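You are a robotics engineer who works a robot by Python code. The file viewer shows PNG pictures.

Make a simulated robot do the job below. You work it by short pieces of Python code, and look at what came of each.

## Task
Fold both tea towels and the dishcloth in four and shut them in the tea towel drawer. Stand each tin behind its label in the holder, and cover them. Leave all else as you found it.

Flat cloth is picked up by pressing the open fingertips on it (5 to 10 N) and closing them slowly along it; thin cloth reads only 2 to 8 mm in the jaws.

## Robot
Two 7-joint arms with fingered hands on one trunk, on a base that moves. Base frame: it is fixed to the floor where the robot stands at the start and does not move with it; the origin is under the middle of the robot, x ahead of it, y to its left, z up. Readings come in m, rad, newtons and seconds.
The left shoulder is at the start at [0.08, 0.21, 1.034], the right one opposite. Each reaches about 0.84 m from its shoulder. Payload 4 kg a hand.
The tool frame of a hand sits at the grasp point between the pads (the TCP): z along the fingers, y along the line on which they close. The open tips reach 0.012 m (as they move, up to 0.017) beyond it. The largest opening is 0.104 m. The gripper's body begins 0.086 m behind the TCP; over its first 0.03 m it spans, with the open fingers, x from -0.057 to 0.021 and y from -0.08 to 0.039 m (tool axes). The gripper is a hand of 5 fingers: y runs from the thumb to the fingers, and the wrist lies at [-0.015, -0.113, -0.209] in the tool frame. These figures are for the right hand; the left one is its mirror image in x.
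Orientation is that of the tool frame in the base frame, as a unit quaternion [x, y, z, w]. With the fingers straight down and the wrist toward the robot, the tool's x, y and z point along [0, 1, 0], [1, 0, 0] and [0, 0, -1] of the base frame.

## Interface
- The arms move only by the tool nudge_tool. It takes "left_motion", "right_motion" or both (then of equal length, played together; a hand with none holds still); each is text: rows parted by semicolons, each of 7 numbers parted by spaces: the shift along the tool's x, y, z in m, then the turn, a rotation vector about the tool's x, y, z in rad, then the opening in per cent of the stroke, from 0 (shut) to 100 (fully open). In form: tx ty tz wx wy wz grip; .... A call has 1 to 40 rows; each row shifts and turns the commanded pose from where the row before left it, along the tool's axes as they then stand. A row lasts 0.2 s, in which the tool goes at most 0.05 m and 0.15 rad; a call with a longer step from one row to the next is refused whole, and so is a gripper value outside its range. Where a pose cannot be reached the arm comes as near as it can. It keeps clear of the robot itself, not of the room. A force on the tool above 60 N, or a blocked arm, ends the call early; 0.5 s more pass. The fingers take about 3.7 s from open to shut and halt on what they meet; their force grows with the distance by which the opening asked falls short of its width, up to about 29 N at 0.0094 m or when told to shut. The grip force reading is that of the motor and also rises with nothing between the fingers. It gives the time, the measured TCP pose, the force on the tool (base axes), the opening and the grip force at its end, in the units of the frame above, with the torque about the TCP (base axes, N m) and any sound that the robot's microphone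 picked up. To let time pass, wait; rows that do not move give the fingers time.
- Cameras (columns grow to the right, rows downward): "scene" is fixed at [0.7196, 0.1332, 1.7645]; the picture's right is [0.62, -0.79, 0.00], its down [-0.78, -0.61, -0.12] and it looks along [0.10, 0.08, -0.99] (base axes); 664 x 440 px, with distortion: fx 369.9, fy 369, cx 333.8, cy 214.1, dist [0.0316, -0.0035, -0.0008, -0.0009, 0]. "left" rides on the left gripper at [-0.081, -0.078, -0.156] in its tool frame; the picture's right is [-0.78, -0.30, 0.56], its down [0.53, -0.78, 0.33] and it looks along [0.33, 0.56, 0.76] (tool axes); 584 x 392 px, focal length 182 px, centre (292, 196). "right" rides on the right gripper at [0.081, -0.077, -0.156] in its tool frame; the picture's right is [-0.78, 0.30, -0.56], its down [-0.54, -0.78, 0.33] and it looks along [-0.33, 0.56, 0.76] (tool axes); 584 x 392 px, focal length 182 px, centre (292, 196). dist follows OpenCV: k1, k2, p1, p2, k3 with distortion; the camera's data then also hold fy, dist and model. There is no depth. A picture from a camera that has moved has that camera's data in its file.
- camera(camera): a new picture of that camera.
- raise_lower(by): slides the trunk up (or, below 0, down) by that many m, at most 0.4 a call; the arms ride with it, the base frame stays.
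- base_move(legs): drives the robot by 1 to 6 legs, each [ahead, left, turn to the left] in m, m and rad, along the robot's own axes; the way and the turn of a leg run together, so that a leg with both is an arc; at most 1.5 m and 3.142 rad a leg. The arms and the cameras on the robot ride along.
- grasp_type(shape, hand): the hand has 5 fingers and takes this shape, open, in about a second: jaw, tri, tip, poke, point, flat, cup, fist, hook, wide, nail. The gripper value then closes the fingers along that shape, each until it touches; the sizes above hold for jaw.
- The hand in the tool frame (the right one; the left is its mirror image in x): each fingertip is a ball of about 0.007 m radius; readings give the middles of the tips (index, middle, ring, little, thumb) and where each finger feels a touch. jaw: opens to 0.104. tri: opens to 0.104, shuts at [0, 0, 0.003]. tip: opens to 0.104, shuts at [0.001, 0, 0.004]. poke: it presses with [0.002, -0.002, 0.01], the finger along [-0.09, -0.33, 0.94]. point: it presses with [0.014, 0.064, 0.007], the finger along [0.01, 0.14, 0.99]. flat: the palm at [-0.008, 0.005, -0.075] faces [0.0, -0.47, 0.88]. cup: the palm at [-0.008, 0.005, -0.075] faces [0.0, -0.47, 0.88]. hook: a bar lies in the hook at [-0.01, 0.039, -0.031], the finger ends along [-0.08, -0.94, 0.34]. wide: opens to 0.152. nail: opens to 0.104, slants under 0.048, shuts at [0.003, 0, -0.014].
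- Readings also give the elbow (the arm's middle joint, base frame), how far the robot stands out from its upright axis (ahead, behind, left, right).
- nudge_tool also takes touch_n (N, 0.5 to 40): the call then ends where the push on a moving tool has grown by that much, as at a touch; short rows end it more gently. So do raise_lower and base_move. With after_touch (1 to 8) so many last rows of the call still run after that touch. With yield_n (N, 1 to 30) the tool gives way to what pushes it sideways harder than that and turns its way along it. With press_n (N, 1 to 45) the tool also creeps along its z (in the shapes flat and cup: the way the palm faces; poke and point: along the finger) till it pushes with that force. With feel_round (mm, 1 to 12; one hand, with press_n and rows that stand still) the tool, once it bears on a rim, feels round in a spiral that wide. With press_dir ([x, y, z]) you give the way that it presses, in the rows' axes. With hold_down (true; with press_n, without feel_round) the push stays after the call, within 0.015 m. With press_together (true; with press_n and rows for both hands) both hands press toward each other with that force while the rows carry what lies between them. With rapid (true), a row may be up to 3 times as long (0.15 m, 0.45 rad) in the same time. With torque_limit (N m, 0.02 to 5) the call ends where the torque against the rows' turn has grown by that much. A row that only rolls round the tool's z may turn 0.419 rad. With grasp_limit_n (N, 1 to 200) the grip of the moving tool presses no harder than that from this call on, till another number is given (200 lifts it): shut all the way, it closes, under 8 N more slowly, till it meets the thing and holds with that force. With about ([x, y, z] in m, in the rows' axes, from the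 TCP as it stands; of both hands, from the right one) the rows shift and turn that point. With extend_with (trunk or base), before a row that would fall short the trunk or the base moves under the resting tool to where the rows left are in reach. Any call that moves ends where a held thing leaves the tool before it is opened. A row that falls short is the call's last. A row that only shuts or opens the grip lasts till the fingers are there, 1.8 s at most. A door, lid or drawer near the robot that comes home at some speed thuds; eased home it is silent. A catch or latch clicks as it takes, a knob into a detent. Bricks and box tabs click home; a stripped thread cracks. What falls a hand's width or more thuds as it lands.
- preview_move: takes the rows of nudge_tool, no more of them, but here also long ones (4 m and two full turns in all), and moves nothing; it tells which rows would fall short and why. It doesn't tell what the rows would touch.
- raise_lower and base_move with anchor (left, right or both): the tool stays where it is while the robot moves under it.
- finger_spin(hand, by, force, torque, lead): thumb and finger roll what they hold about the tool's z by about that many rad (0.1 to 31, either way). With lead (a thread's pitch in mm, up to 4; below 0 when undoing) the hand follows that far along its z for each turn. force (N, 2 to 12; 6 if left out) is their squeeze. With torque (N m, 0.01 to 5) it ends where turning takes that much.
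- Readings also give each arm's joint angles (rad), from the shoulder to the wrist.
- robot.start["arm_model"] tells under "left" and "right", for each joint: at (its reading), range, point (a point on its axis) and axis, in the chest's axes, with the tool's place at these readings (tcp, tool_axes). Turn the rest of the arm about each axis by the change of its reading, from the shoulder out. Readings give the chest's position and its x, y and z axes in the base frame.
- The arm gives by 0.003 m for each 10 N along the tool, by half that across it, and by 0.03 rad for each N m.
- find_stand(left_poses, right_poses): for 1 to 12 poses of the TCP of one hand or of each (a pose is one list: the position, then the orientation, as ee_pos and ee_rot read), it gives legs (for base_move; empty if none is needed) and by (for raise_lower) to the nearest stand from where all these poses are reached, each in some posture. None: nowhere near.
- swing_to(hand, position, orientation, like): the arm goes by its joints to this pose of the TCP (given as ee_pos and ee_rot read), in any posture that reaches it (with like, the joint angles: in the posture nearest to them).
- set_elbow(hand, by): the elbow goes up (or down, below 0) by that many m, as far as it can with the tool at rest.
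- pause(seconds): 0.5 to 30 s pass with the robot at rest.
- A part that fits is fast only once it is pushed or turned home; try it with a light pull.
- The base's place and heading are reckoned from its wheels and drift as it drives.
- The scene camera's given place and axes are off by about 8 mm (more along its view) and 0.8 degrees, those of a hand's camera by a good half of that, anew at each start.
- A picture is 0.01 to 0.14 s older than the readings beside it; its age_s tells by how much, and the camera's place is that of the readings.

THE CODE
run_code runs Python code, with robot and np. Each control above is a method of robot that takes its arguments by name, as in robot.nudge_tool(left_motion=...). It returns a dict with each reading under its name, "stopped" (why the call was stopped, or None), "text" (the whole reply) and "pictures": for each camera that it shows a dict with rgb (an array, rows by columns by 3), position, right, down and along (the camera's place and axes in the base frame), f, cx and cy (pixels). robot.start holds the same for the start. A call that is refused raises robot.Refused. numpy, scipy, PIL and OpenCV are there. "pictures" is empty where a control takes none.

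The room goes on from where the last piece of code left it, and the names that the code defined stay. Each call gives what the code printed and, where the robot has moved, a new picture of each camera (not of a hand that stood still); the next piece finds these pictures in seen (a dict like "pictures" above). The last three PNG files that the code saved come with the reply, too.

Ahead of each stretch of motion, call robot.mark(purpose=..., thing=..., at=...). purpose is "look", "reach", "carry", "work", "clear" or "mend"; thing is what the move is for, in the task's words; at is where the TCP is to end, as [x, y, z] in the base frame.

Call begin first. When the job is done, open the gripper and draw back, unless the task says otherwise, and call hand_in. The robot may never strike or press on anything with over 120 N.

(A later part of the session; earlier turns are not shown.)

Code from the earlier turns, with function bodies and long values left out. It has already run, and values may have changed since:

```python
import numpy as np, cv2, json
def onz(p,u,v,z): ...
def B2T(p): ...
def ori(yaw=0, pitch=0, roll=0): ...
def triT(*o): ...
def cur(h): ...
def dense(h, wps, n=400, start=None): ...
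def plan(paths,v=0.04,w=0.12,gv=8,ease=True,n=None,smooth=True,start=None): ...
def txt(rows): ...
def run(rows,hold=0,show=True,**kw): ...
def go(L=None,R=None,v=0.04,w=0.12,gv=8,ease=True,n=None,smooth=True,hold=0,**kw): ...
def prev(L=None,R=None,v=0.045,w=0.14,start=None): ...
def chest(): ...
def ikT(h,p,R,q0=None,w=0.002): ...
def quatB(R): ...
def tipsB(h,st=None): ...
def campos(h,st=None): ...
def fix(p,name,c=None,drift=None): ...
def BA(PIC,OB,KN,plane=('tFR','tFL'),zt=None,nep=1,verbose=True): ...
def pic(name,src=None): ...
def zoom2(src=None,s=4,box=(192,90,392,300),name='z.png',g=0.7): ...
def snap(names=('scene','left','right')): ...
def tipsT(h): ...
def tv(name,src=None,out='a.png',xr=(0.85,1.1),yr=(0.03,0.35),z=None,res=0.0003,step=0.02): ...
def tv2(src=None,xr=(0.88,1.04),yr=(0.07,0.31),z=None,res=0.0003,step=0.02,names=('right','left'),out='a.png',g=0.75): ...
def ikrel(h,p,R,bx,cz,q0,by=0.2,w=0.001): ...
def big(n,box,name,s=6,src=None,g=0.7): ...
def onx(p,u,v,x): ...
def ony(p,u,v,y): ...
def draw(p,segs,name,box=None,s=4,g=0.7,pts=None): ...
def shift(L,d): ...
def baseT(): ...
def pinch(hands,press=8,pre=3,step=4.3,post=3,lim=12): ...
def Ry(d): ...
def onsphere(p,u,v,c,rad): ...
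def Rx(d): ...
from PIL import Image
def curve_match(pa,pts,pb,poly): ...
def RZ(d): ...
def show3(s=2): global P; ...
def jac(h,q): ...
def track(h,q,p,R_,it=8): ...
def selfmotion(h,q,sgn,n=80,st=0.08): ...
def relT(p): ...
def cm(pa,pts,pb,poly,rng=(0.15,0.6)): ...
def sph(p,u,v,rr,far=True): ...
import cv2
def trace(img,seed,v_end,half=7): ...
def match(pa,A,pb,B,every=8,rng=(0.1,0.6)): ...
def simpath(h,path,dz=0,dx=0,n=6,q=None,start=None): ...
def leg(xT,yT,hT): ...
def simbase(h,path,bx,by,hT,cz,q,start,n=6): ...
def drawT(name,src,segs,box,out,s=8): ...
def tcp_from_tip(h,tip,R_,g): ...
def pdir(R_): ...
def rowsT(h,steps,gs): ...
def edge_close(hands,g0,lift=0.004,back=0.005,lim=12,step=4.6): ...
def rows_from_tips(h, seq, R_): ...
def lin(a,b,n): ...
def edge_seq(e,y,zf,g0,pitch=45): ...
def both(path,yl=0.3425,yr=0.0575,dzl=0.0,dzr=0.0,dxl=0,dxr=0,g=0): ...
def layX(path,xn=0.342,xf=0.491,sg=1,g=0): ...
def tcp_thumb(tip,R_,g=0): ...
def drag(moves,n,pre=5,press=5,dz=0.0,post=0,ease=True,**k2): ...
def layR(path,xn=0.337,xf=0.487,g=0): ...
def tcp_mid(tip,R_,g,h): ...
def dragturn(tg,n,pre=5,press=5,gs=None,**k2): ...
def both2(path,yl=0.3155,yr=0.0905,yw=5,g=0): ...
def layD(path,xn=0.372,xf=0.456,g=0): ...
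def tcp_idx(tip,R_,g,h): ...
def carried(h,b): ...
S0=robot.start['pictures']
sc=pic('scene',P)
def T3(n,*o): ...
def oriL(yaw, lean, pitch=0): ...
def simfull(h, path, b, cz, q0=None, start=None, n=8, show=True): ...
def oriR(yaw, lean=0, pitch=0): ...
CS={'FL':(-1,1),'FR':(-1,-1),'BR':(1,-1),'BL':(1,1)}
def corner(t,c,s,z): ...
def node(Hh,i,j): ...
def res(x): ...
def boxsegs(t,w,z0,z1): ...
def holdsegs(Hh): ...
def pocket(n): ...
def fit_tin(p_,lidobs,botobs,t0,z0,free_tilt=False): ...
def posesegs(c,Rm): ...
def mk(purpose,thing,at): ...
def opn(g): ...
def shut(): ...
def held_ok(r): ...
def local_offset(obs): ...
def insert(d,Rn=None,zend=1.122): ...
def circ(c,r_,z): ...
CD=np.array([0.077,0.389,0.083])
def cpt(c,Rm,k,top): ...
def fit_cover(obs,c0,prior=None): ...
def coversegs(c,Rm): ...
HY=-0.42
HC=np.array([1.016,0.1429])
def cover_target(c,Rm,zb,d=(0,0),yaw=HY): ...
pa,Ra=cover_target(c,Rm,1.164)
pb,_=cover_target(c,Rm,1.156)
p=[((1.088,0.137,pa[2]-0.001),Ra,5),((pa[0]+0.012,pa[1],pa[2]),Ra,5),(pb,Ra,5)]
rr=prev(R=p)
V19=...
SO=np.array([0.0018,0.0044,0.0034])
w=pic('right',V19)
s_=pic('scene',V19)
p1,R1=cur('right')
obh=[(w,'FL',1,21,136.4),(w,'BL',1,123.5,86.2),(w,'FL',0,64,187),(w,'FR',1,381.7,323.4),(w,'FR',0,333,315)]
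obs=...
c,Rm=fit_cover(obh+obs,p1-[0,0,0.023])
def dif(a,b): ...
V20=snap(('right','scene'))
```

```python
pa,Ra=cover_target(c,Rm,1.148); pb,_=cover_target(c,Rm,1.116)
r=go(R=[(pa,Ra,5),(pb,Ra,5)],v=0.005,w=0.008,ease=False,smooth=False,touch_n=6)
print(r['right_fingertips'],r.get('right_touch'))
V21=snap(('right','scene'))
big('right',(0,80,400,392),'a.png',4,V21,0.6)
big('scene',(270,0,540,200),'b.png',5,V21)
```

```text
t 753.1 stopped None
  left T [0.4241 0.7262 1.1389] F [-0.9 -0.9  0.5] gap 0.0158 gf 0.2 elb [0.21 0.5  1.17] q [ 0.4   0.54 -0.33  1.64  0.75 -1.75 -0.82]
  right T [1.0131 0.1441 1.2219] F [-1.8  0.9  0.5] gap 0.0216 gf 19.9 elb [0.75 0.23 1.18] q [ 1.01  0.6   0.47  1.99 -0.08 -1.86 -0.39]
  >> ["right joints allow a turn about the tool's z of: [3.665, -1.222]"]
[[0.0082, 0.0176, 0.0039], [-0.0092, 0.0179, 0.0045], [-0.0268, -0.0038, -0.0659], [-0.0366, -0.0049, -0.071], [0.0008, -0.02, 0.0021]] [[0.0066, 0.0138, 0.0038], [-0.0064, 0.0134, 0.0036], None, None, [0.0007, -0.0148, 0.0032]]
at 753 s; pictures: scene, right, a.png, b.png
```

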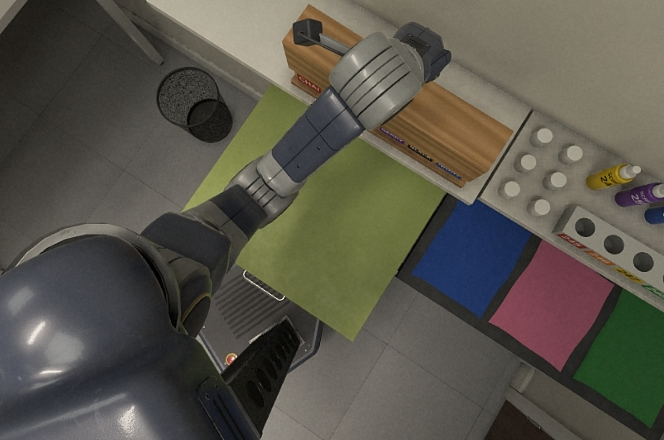

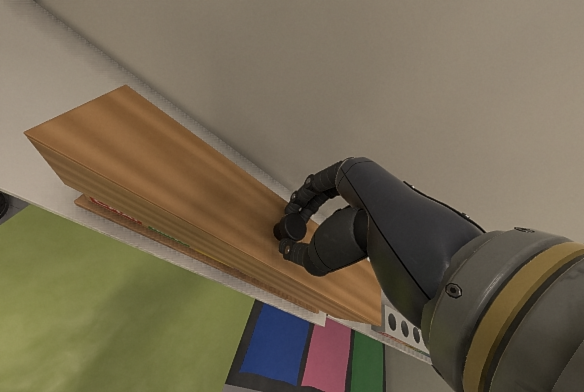

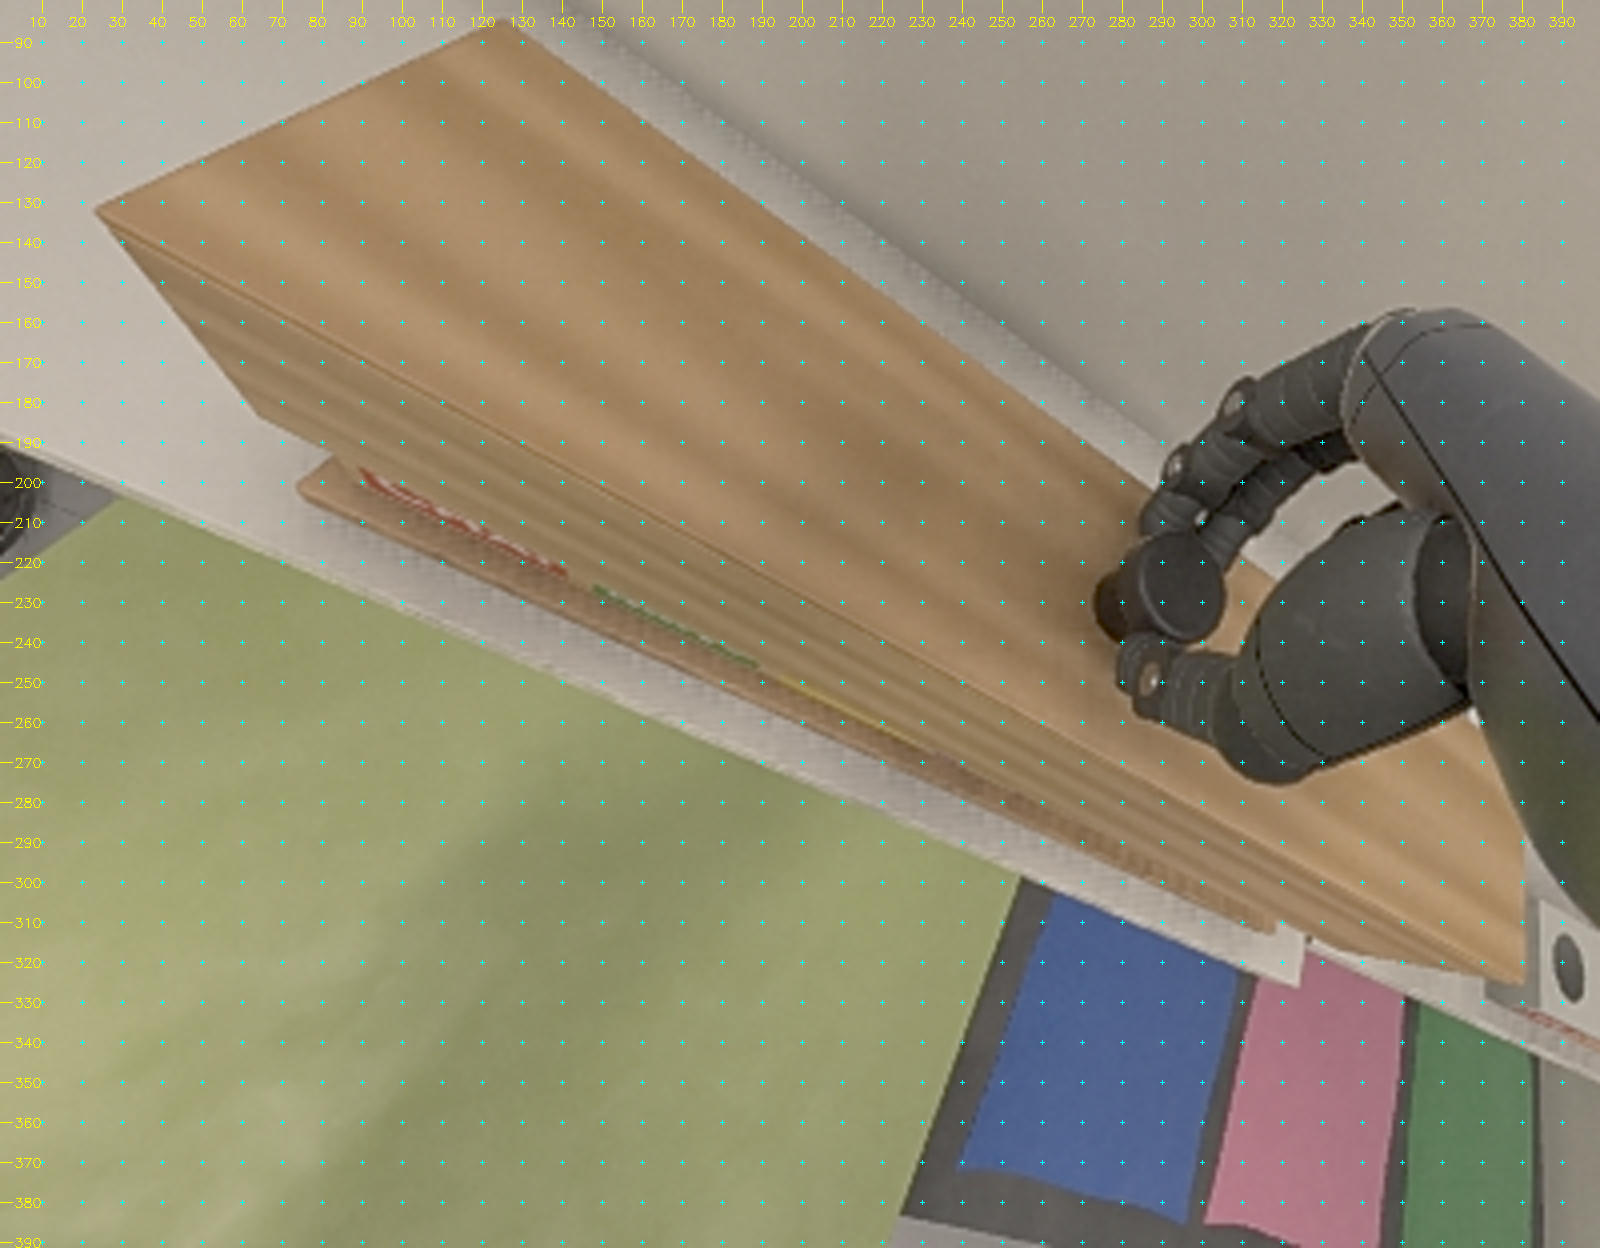

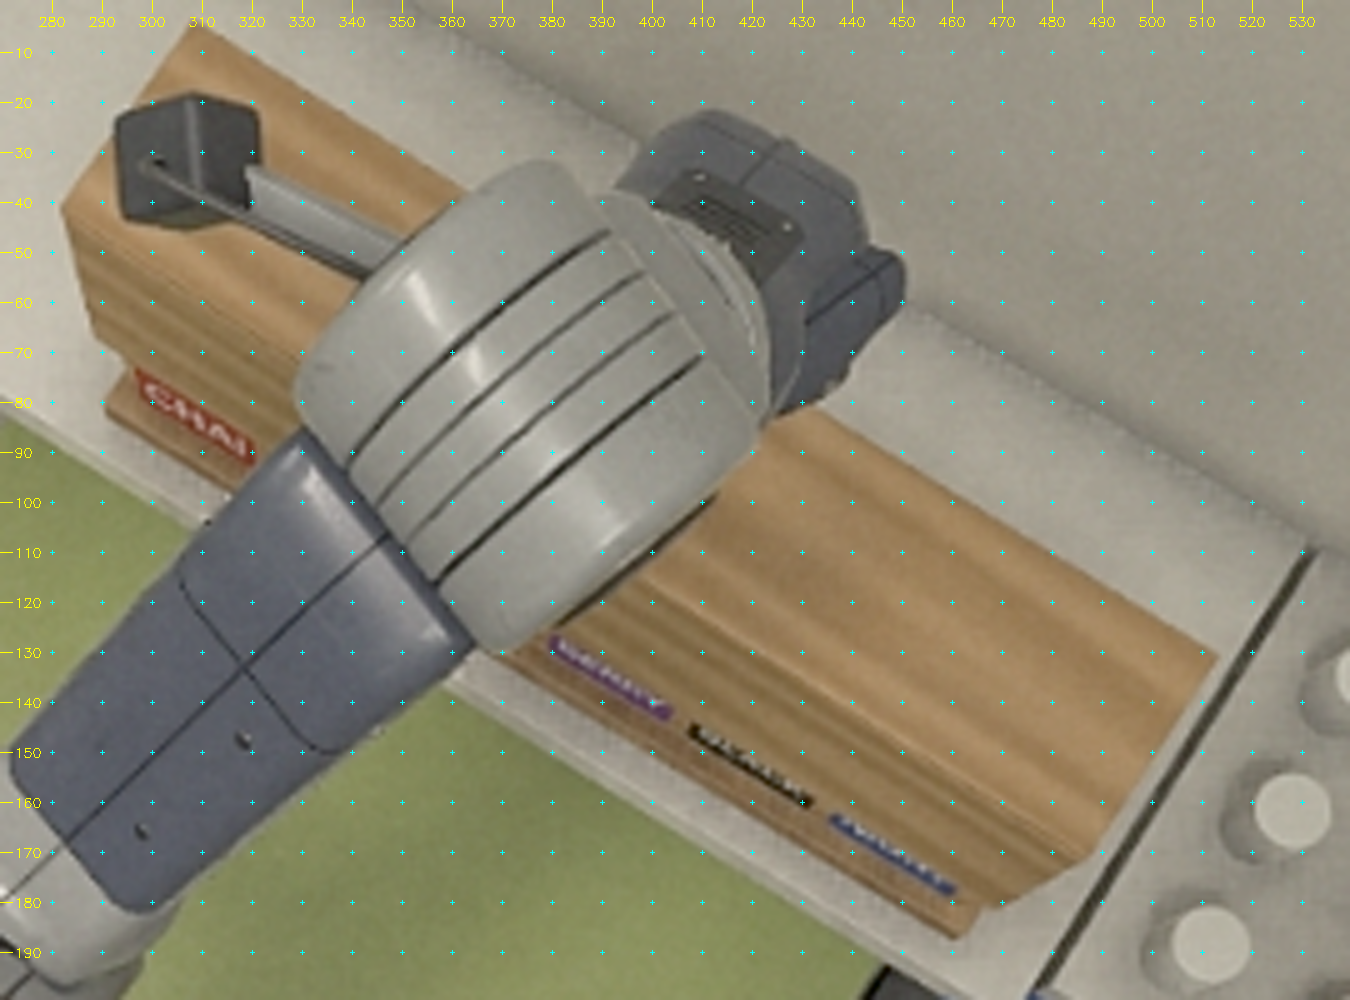

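```python
w=pic('right',V21); s_=pic('scene',V21); p1,R1=cur('right')
obh=[(w,'FL',1,22.7,131.5),(w,'BL',1,126,84),(w,'FL',0,64.3,183),(w,'FR',1,380.7,325.8),(w,'FR',0,332,317)]
obs=[(s_,'FL',1,281.6,41,SO),(s_,'BL',1,309,4.6,SO),(s_,'FL',0,288.4,67.2,SO),(s_,'FR',1,488,171,SO),(s_,'FR',0,468,182,SO),(s_,'BR',1,513.3,130.8,SO)]
fit_cover(obh,p1-[0,0,0.023]); fit_cover(obs,p1-[0,0,0.023])
c,Rm=fit_cover(obh+obs,p1-[0,0,0.023])
for k in CS: print(k,cpt(c,Rm,k,0), 'ideal',cpt(np.r_[HC,1.2],RZ(HY),k,0))
print('in tool',R1.T@(c+Rm@[0,0,0.02]-p1)); print('hand yaw',np.degrees(np.arctan2(R1[1,1],R1[0,1])))
print('plate FL',B2T(onz(w,73.2,201,1.0728)),'plate FR',B2T(onz(w,318,312.5,1.0728)))
print('scene plate FL',B2T(onz(s_,290.4,81,1.0728-SO[2]))+SO,'FR',B2T(onz(s_,461.6,186.4,1.0728-SO[2]))+SO)
```

```text
top centre [1.0139 0.1426 1.199 ] yaw,rx,ry [-1.1522  0.7133 -0.309 ] bottom centre [1.0144 0.1437 1.116 ] res [ 0.4  0.1 -0.3 -0.3 -0.3  0.  -1.2  0.2  1.6  0.1]
top centre [1.0152 0.1434 1.1982] yaw,rx,ry [-1.3144  0.3217  0.8279] bottom centre [1.014  0.1439 1.1152] res [ 0.5 -0.  -0.4 -0.5 -0.1  0.4 -0.2 -0.2  0.3  0.1 -0.1  0.2]
top centre [1.0142 0.143  1.1988] yaw,rx,ry [-1.1625  0.5864 -0.0806] bottom centre [1.0144 0.1439 1.1158] res [ 0.6 -0.3 -0.3 -0.2 -0.4  0.  -1.  -0.1  1.7  0.1  0.1  0.6 -0.8 -0.5 -0.1  0.3 -0.4  0.4  0.5 -0.2 -0.   0.5]
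FL [0.9798 0.3391 1.1177] ideal [0.9789 0.3377 1.117 ]
FR [ 0.9719 -0.0498  1.1138] ideal [ 0.9761 -0.0513  1.117 ]
BR [ 1.0489 -0.0514  1.1139] ideal [ 1.0531 -0.0519  1.117 ]
BL [1.0568 0.3375 1.1179] ideal [1.0559 0.3371 1.117 ]
in tool [-0.0012  0.001   0.0032]
hand yaw 0.490707592501117
plate FL [0.9764 0.3394 1.0728] plate FR [ 0.9751 -0.0514  1.0728]
scene plate FL [0.9757 0.3386 1.0728] FR [ 0.9723 -0.0512  1.0728]
at 753 s; pictures: none, as the robot has not moved
```

```python
pa,Ra=cover_target(c,Rm,1.1145,d=(-0.0002,0.0002),yaw=-0.5); pb,_=cover_target(c,Rm,1.101,d=(-0.0002,0.0002),yaw=-0.5)
r=go(R=[(pa,Ra,5),(pb,Ra,5)],v=0.003,w=0.005,ease=False,smooth=False,touch_n=6)
print(r['right_fingertips'],r.get('right_touch'),r['right_torque'])
V22=snap(('right','scene'))
big('right',(0,80,400,392),'a.png',4,V22,0.6)
big('scene',(270,0,540,200),'b.png',5,V22)
```

```text
t 755.1 stopped None
  left T [0.4241 0.7262 1.1389] F [-1.2 -0.9  0.4] gap 0.0158 gf 0.1 elb [0.21 0.5  1.17] q [ 0.4   0.54 -0.33  1.64  0.75 -1.75 -0.82]
  right T [1.0153 0.1436 1.2069] F [-2.   1.3 -0.5] gap 0.0215 gf 19.8 elb [0.74 0.23 1.17] q [ 1.    0.56  0.47  1.97 -0.07 -1.81 -0.4 ]
  >> ["right joints allow a turn about the tool's z of: [3.665, -1.396]"]
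[[0.0082, 0.0176, 0.0039], [-0.0092, 0.0179, 0.0045], [-0.0268, -0.0038, -0.0659], [-0.0366, -0.0049, -0.071], [0.0008, -0.02, 0.0021]] [[0.0071, 0.014, 0.0042], [-0.0066, 0.0128, 0.0047], None, None, [0.0016, -0.0149, 0.0034]] [-0.15, -0.09, -0.02]
at 755 s; pictures: scene, right, a.png, b.png
```

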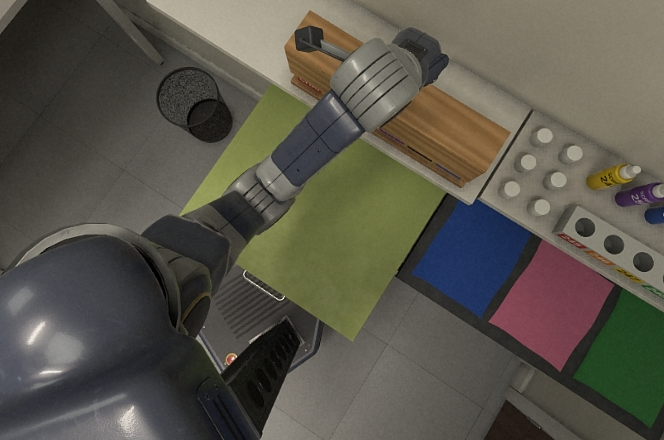

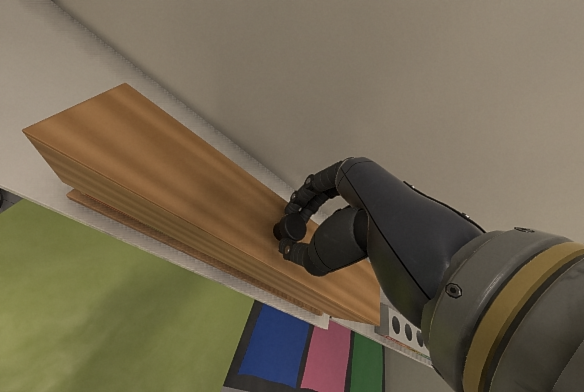

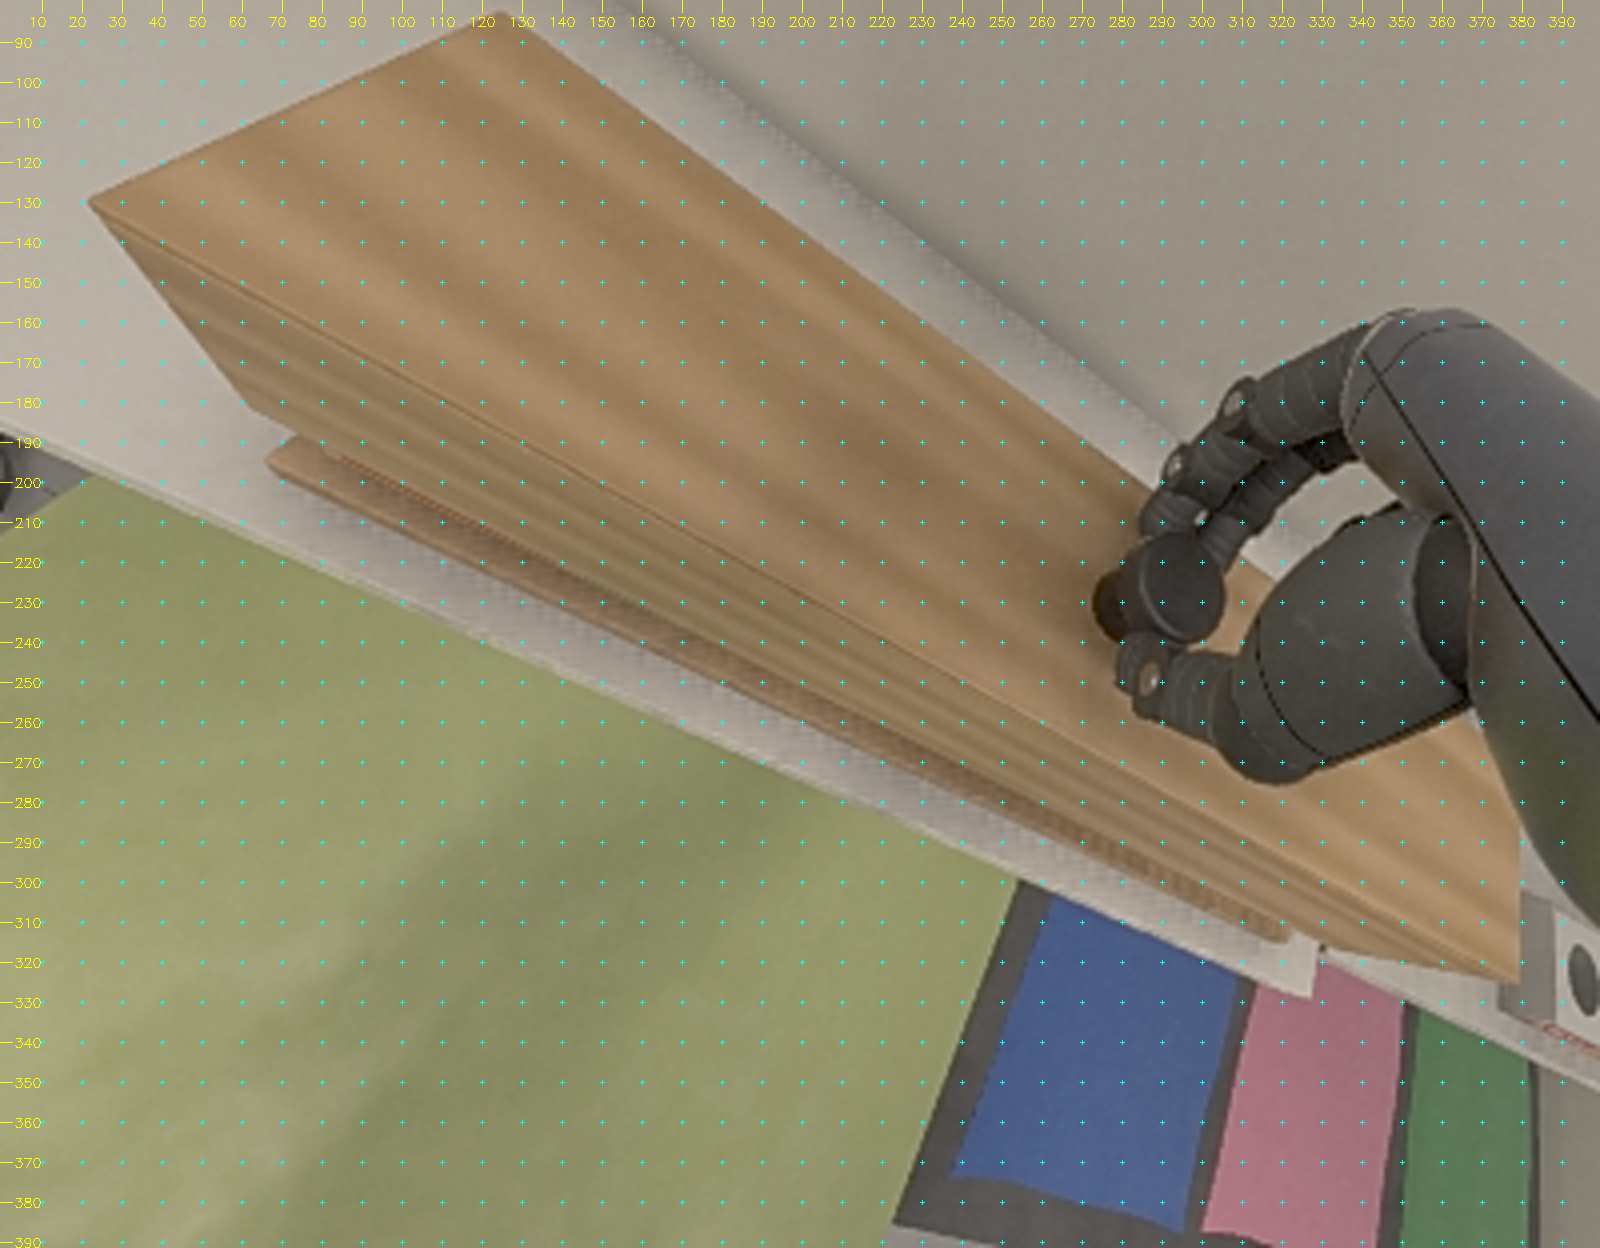

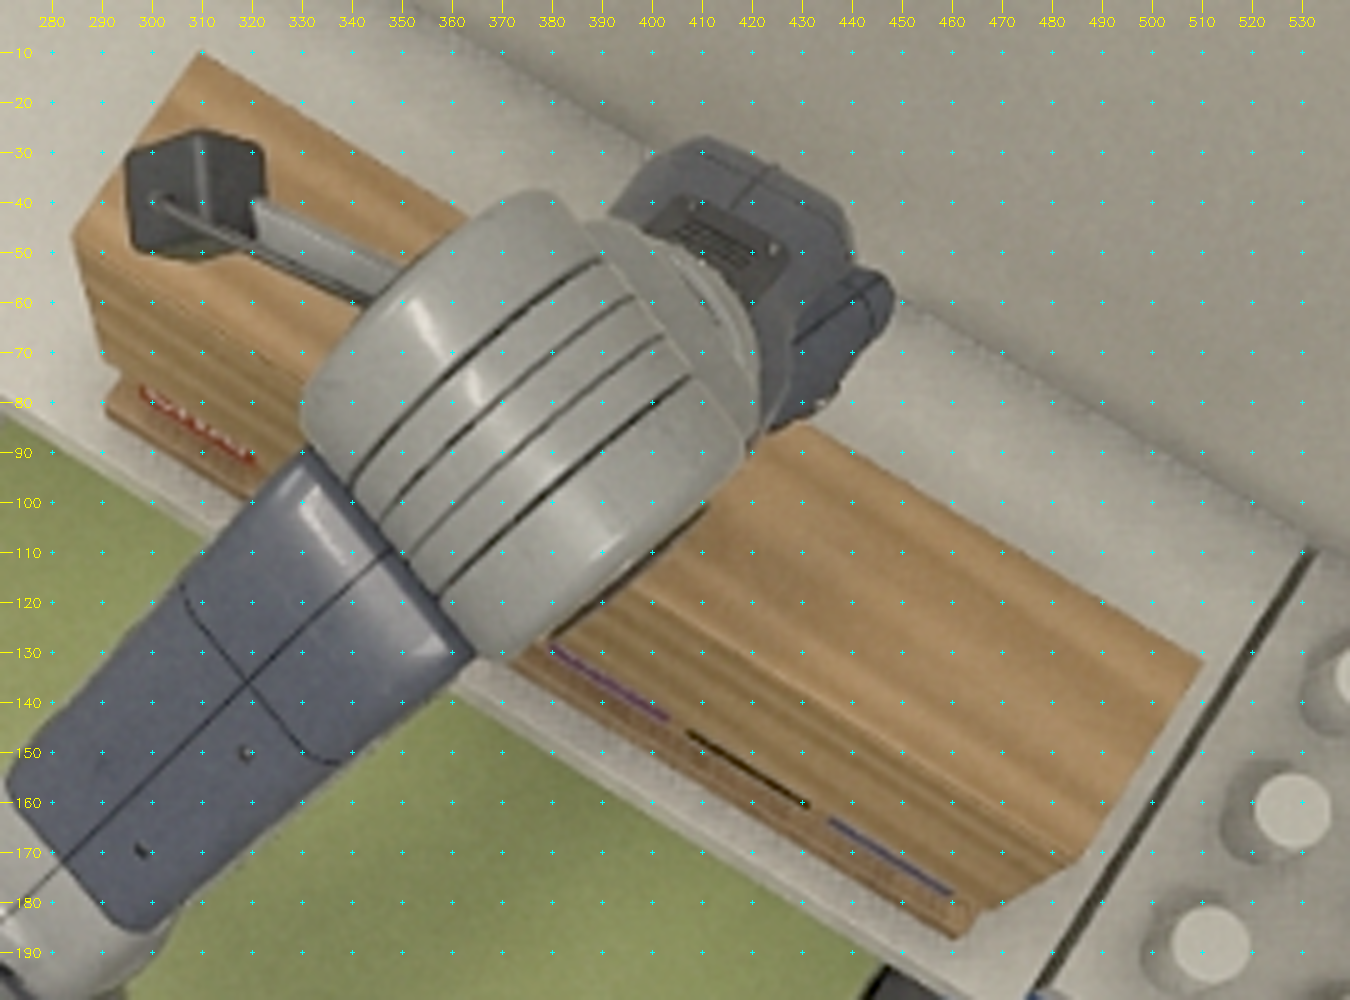

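```python
w=pic('right',V22); s_=pic('scene',V22); p1,R1=cur('right')
obh=[(w,'FL',1,21,129.6),(w,'BL',1,125.3,82.2),(w,'FL',0,62,181.2),(w,'FR',1,379.3,325.6),(w,'FR',0,331,316)]
obs=[(s_,'FL',1,283.8,46,SO),(s_,'BL',1,309.6,10,SO),(s_,'FL',0,290,71.6,SO),(s_,'FR',1,485.6,171.2,SO),(s_,'FR',0,466.4,182.4,SO),(s_,'BR',1,510.4,131.8,SO)]
c,Rm=fit_cover(obh+obs,p1-[0,0,0.023])
zs=[cpt(c,Rm,k,0)[2] for k in CS]
for k in CS: print(k,cpt(c,Rm,k,0))
if max(zs)<1.107:
    r=go(R=[((p1[0],p1[1],1.174),R1,5)],v=0.004,ease=False,touch_n=6)
    print(r['right_fingertips'],r.get('right_touch'),r['right_torque'])
    V23=snap(('right','scene'))
    big('right',(0,80,400,392),'a.png',4,V23,0.6)
    big('scene',(270,0,540,200),'b.png',5,V23)
```

```text
top centre [1.0166 0.1428 1.1836] yaw,rx,ry [-0.6851  0.3233  0.1073] bottom centre [1.0165 0.1433 1.1006] res [ 0.3 -0.7 -0.3 -0.3  0.1  0.2 -1.2 -0.3  1.3  0.7 -0.1  1.  -0.5  0.3 -0.1  0.2  0.   0.3  0.8 -0.5 -0.2  0.4]
FL [0.9803 0.3382 1.1017]
FR [ 0.9756 -0.0507  1.0995]
BR [ 1.0526 -0.0517  1.0994]
BL [1.0573 0.3373 1.1016]
t 757.9 stopped stopped in row 9 (right hand): the force on the tool changed by as much as was asked; the commanded pose now lies on the row's line, as far along as the tool got
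  left T [0.4236 0.7264 1.1388] F [-1.5  0.3  0.3] gap 0.0158 gf 0.1 elb [0.21 0.5  1.17] q [ 0.4   0.54 -0.33  1.64  0.75 -1.75 -0.82]
  right T [1.0157 0.1441 1.1785] F [-2.8  2.   2.1] gap 0.0206 gf 20.2 elb [0.72 0.23 1.16] q [ 0.98  0.47  0.49  1.96 -0.03 -1.71 -0.38]
  >> ["right joints allow a turn about the tool's z of: [3.665, -1.571]", "stopped in row 9 (right hand): the force on the tool changed by as much as was asked; the commanded pose now lies on the row's line, as far along as the tool got"]
[[0.0104, 0.0168, 0.0039], [-0.0091, 0.0159, 0.0039], [-0.0268, -0.0038, -0.0659], [-0.0366, -0.0049, -0.071], [0.0008, -0.02, 0.0021]] [[0.0081, 0.0127, 0.0046], [-0.007, 0.0117, 0.0046], None, None, [0.0013, -0.0144, 0.003]] [-0.32, -0.21, -0.05]
at 758 s; pictures: scene, right, a.png, b.png
```

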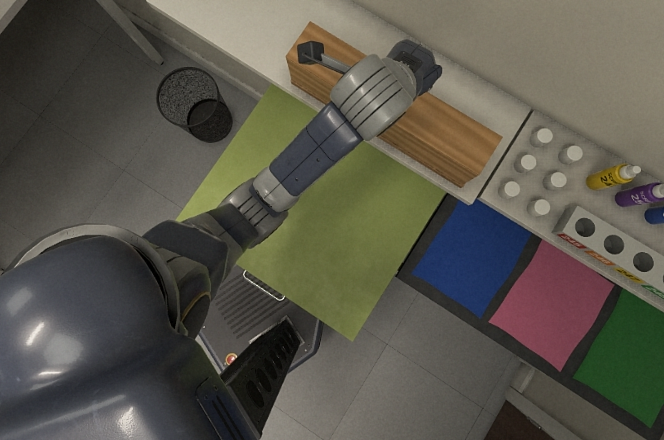

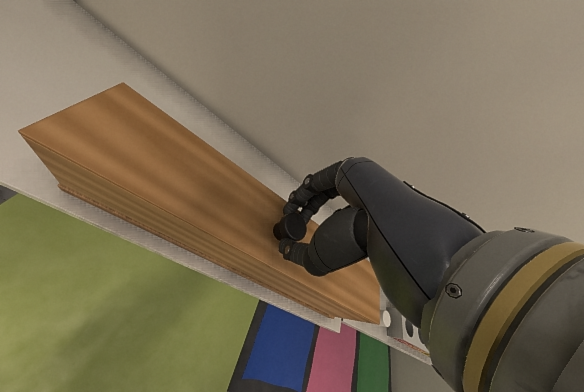

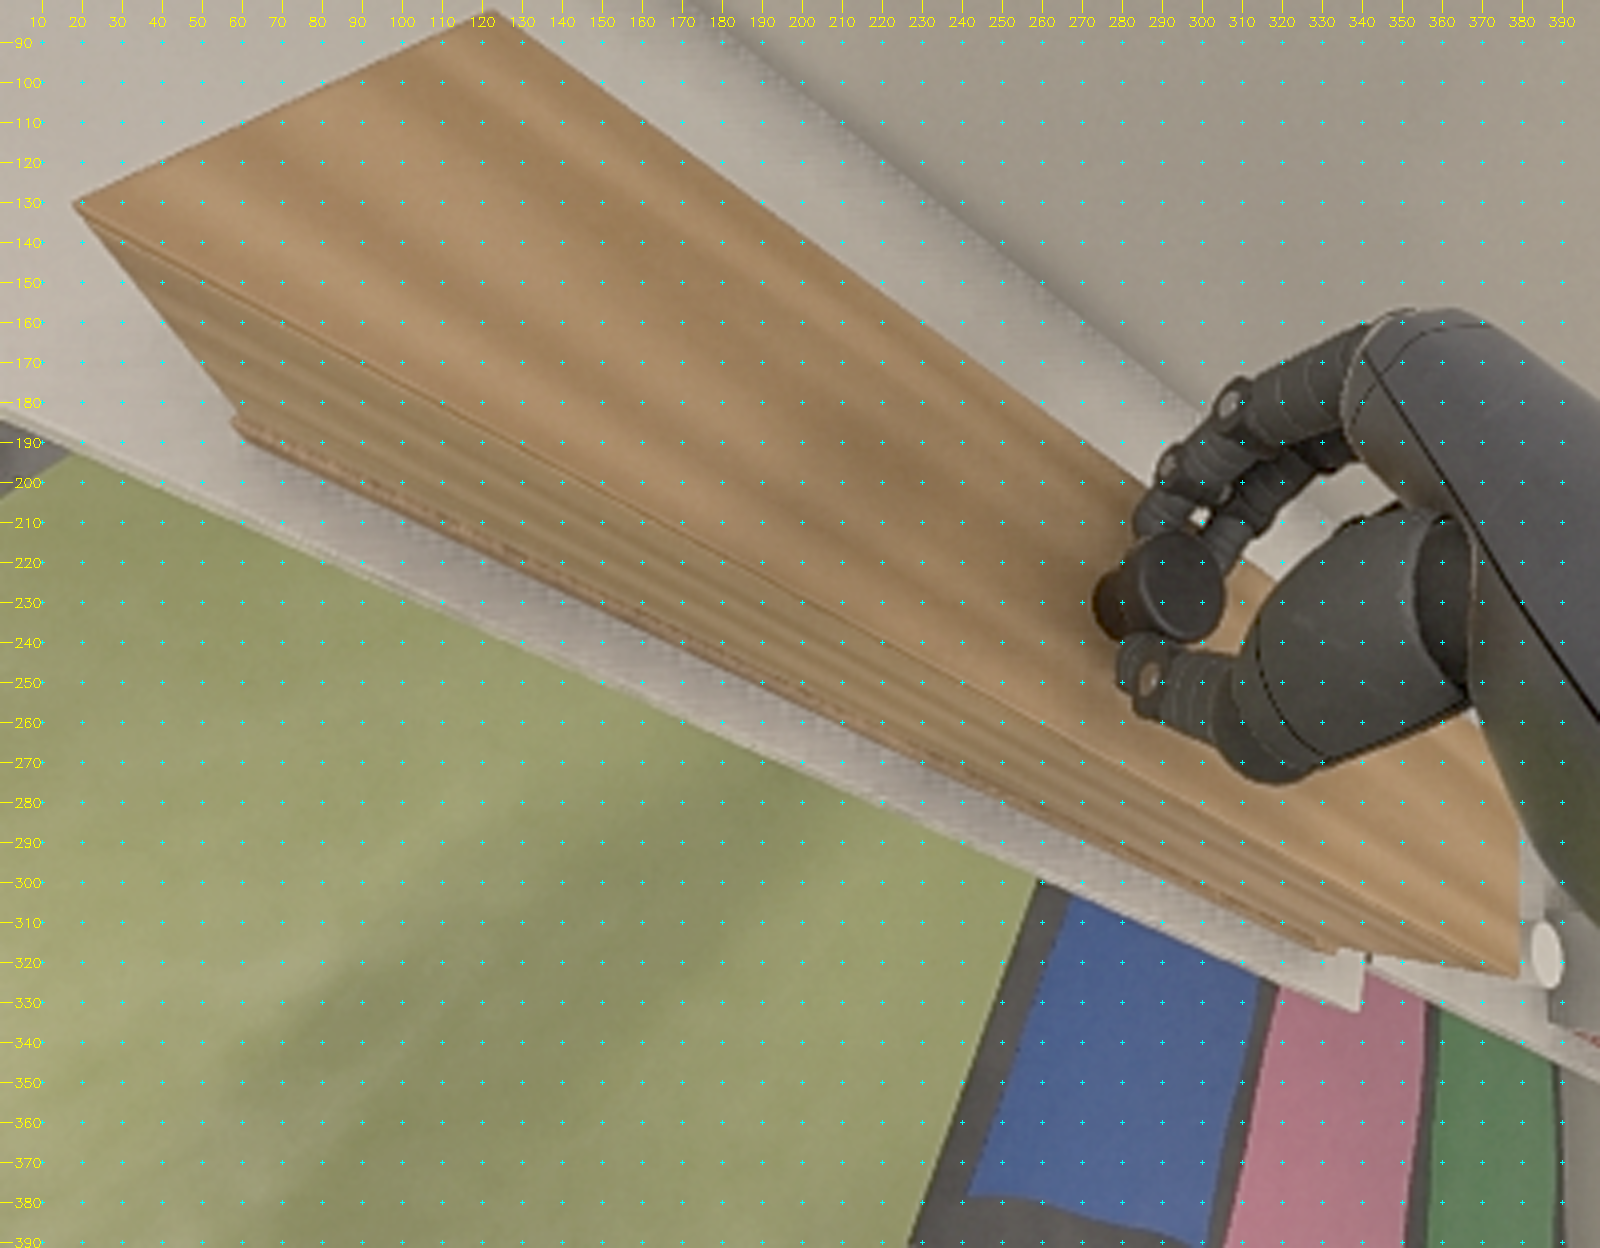

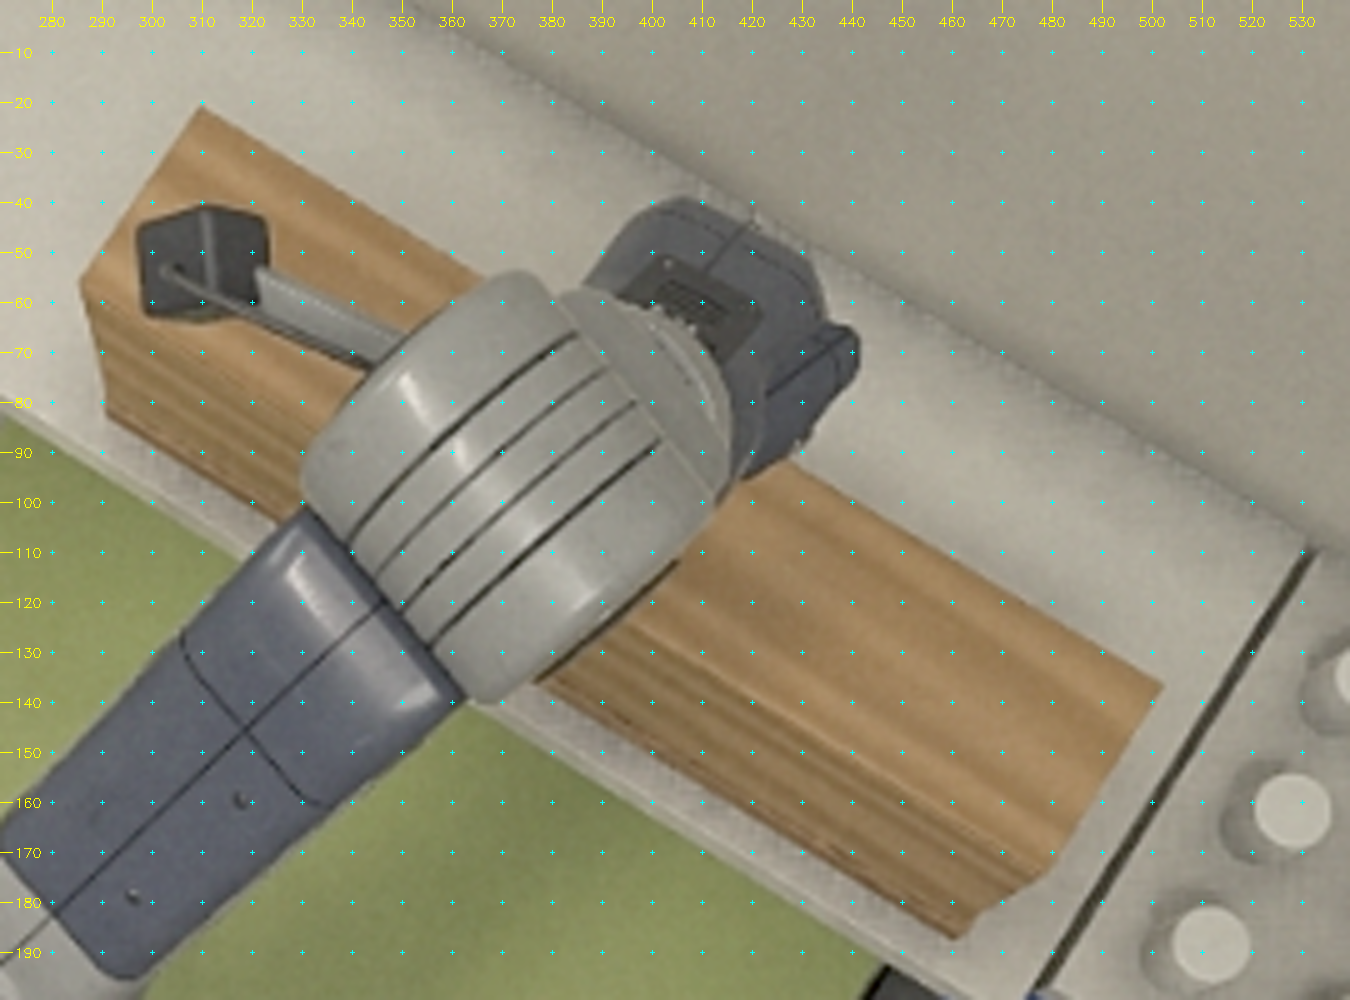

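```python
p1,R1=cur('right'); pl,Rl=cur('left')
p=[((p1[0],p1[1],1.212),R1,56),((0.975,0.20,1.222),ori(6,5),72),((0.875,0.40,1.2),ori(26,12),100)]
rr=prev(R=p)
if 'fall short' not in rr['text']:
    mk('clear','cover',p[-1][0])
    r=opn(48); print(r['right_finger_gap'],r.get('right_touch'))
    r=go(R=p,L=[(pl,Rl,35),(pl,Rl,60),(pl,Rl,100)],v=0.03,gv=6,hold=2)
    V24=snap()
    big('scene',(270,0,540,200),'b.png',5,V24)
    print(r['left_finger_gap'],r['right_finger_gap'])
```

```text
every row is in reach
right fingertips at the last pose, as now bent (base frame): [[0.846, 0.494, 1.198], [0.855, 0.477, 1.198], [0.834, 0.445, 1.262], [0.838, 0.434, 1.267], [0.819, 0.466, 1.192]]
0.0503 None
t 763.9 stopped None
  left T [0.4231 0.7267 1.1387] F [-1.4  0.3  0.5] gap 0.0973 gf 0.1 elb [0.21 0.5  1.17] q [ 0.4   0.54 -0.33  1.64  0.75 -1.75 -0.82]
  right T [0.8751 0.4001 1.1998] F [-1.8  0.4  1.2] gap 0.0985 gf 0.1 elb [0.61 0.21 1.14] q [ 0.35  0.09  0.12  2.37 -0.2  -1.62  0.14]
  >> ["left joints allow a turn about the tool's z of: [2.618, -4.363]", "right joints allow a turn about the tool's z of: [3.84, -4.363]"]
0.0973 0.0985
at 765 s; pictures: scene, right, left, b.png
```

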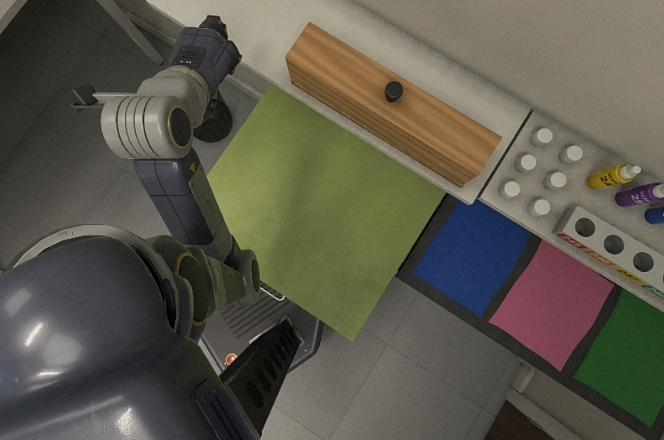

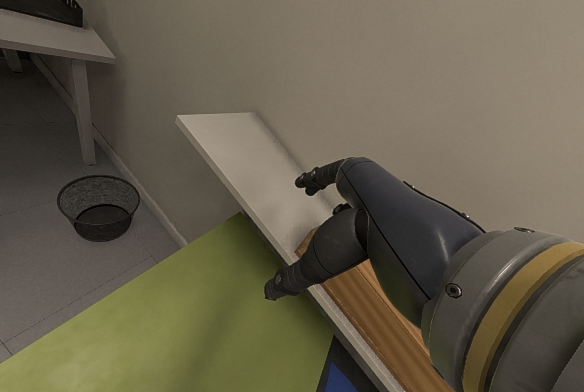

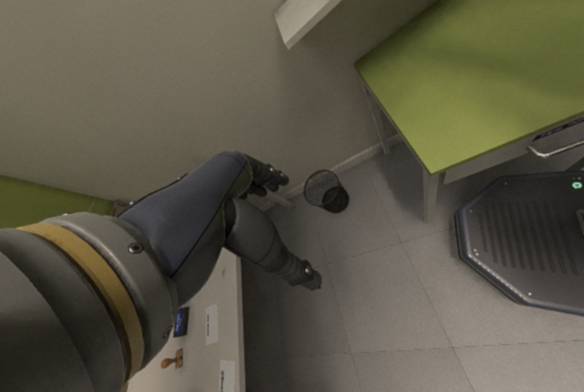

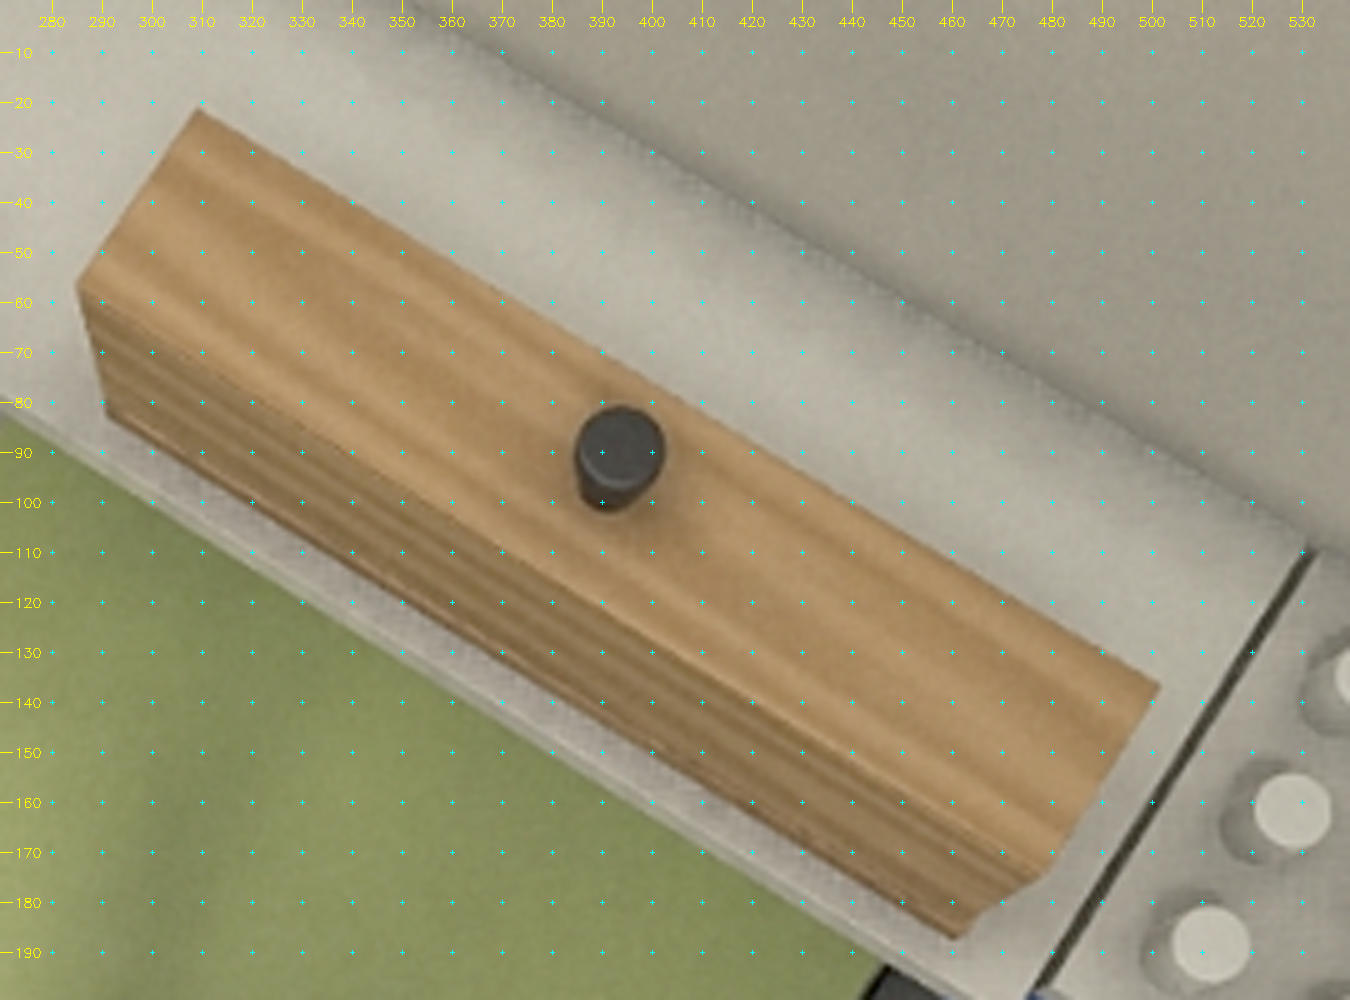

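```python
A=S0['scene']['rgb'];B=V24['scene']['rgb']
Image.fromarray(np.hstack([A,B])).resize((1660,550),Image.BICUBIC).save('a.png')
a=Image.fromarray(A).crop((235,255,315,320)).resize((640,520),Image.BICUBIC)
b=Image.fromarray(B).crop((235,255,315,320)).resize((640,520),Image.BICUBIC)
im=Image.new('RGB',(1280,520));im.paste(a,(0,0));im.paste(b,(640,0));im.save('b.png')
s_=pic('scene',V24)
fit_cover([(s_,'FL',1,284.8,56.2,SO),(s_,'BL',1,309,21.2,SO),(s_,'FR',1,479,174,SO),(s_,'BR',1,501.6,136.6,SO),(s_,'FR',0,461.6,185.6,SO),(s_,'FL',0,290.8,80.6,SO)],(1.016,0.143,1.156))
```

```text
top centre [1.0161 0.1454 1.1566] yaw,rx,ry [-0.6799 -0.6742  1.9515] bottom centre [1.0133 0.1444 1.0737] res [-0.  -0.2  0.2  0.6 -0.2  0.1  0.3  0.1  0.1 -0.2 -0.3 -0.3]
at 765 s; pictures: a.png, b.png
```

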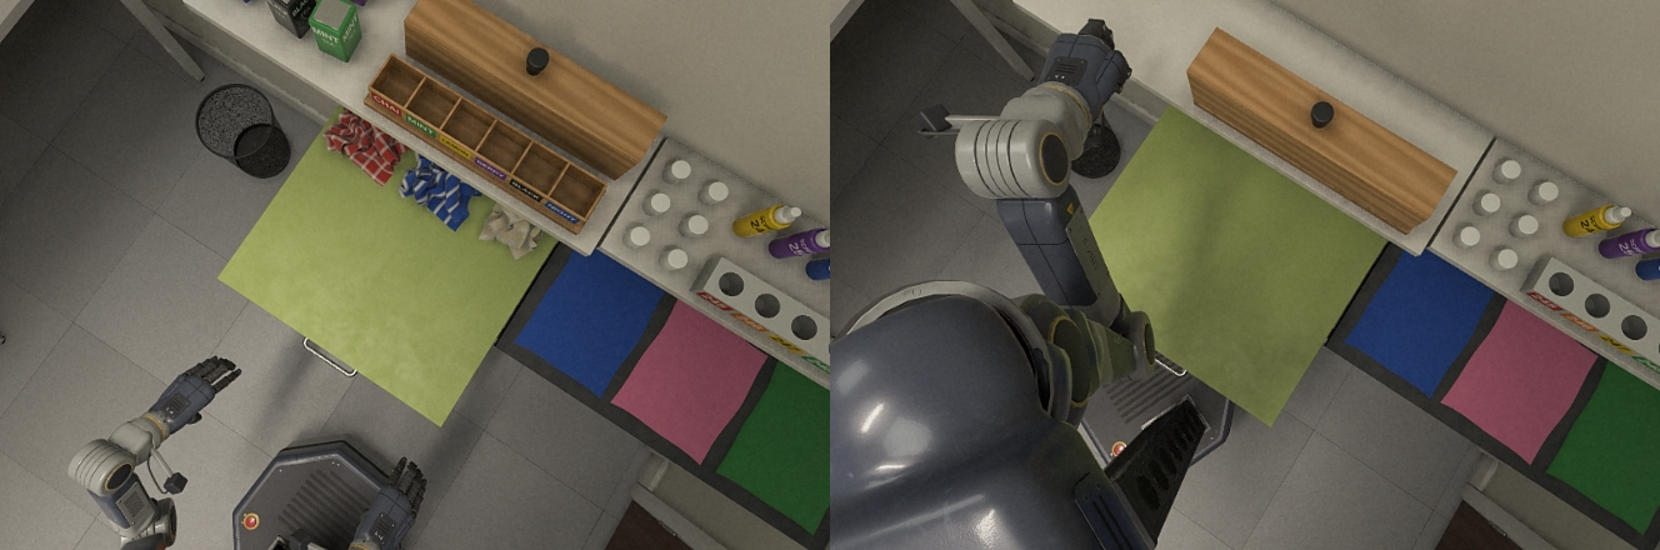

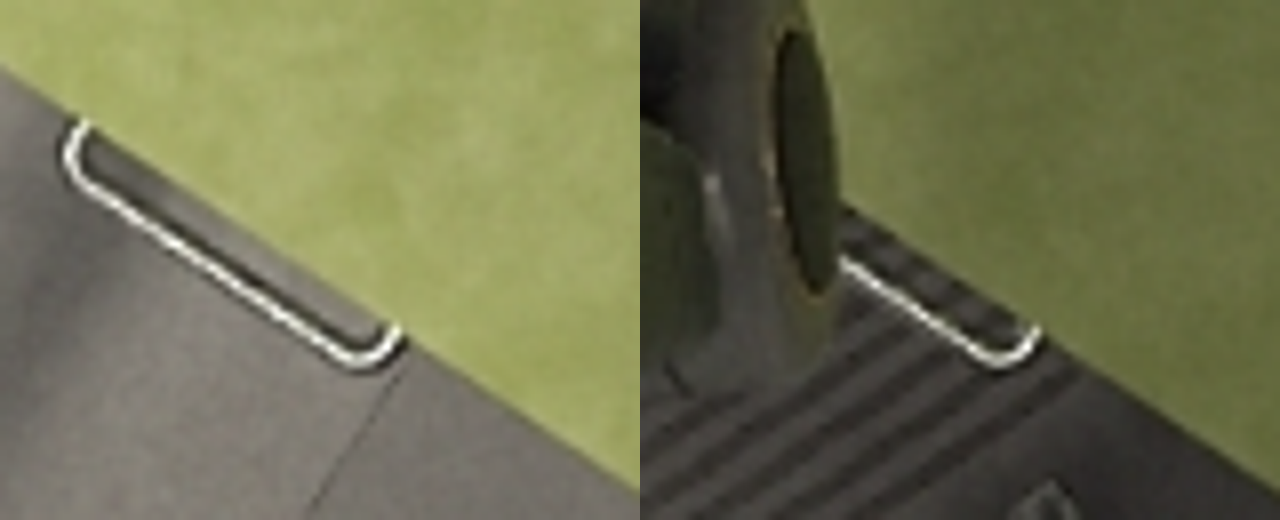

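Request:
hand_in()

```text
Handed in.
```

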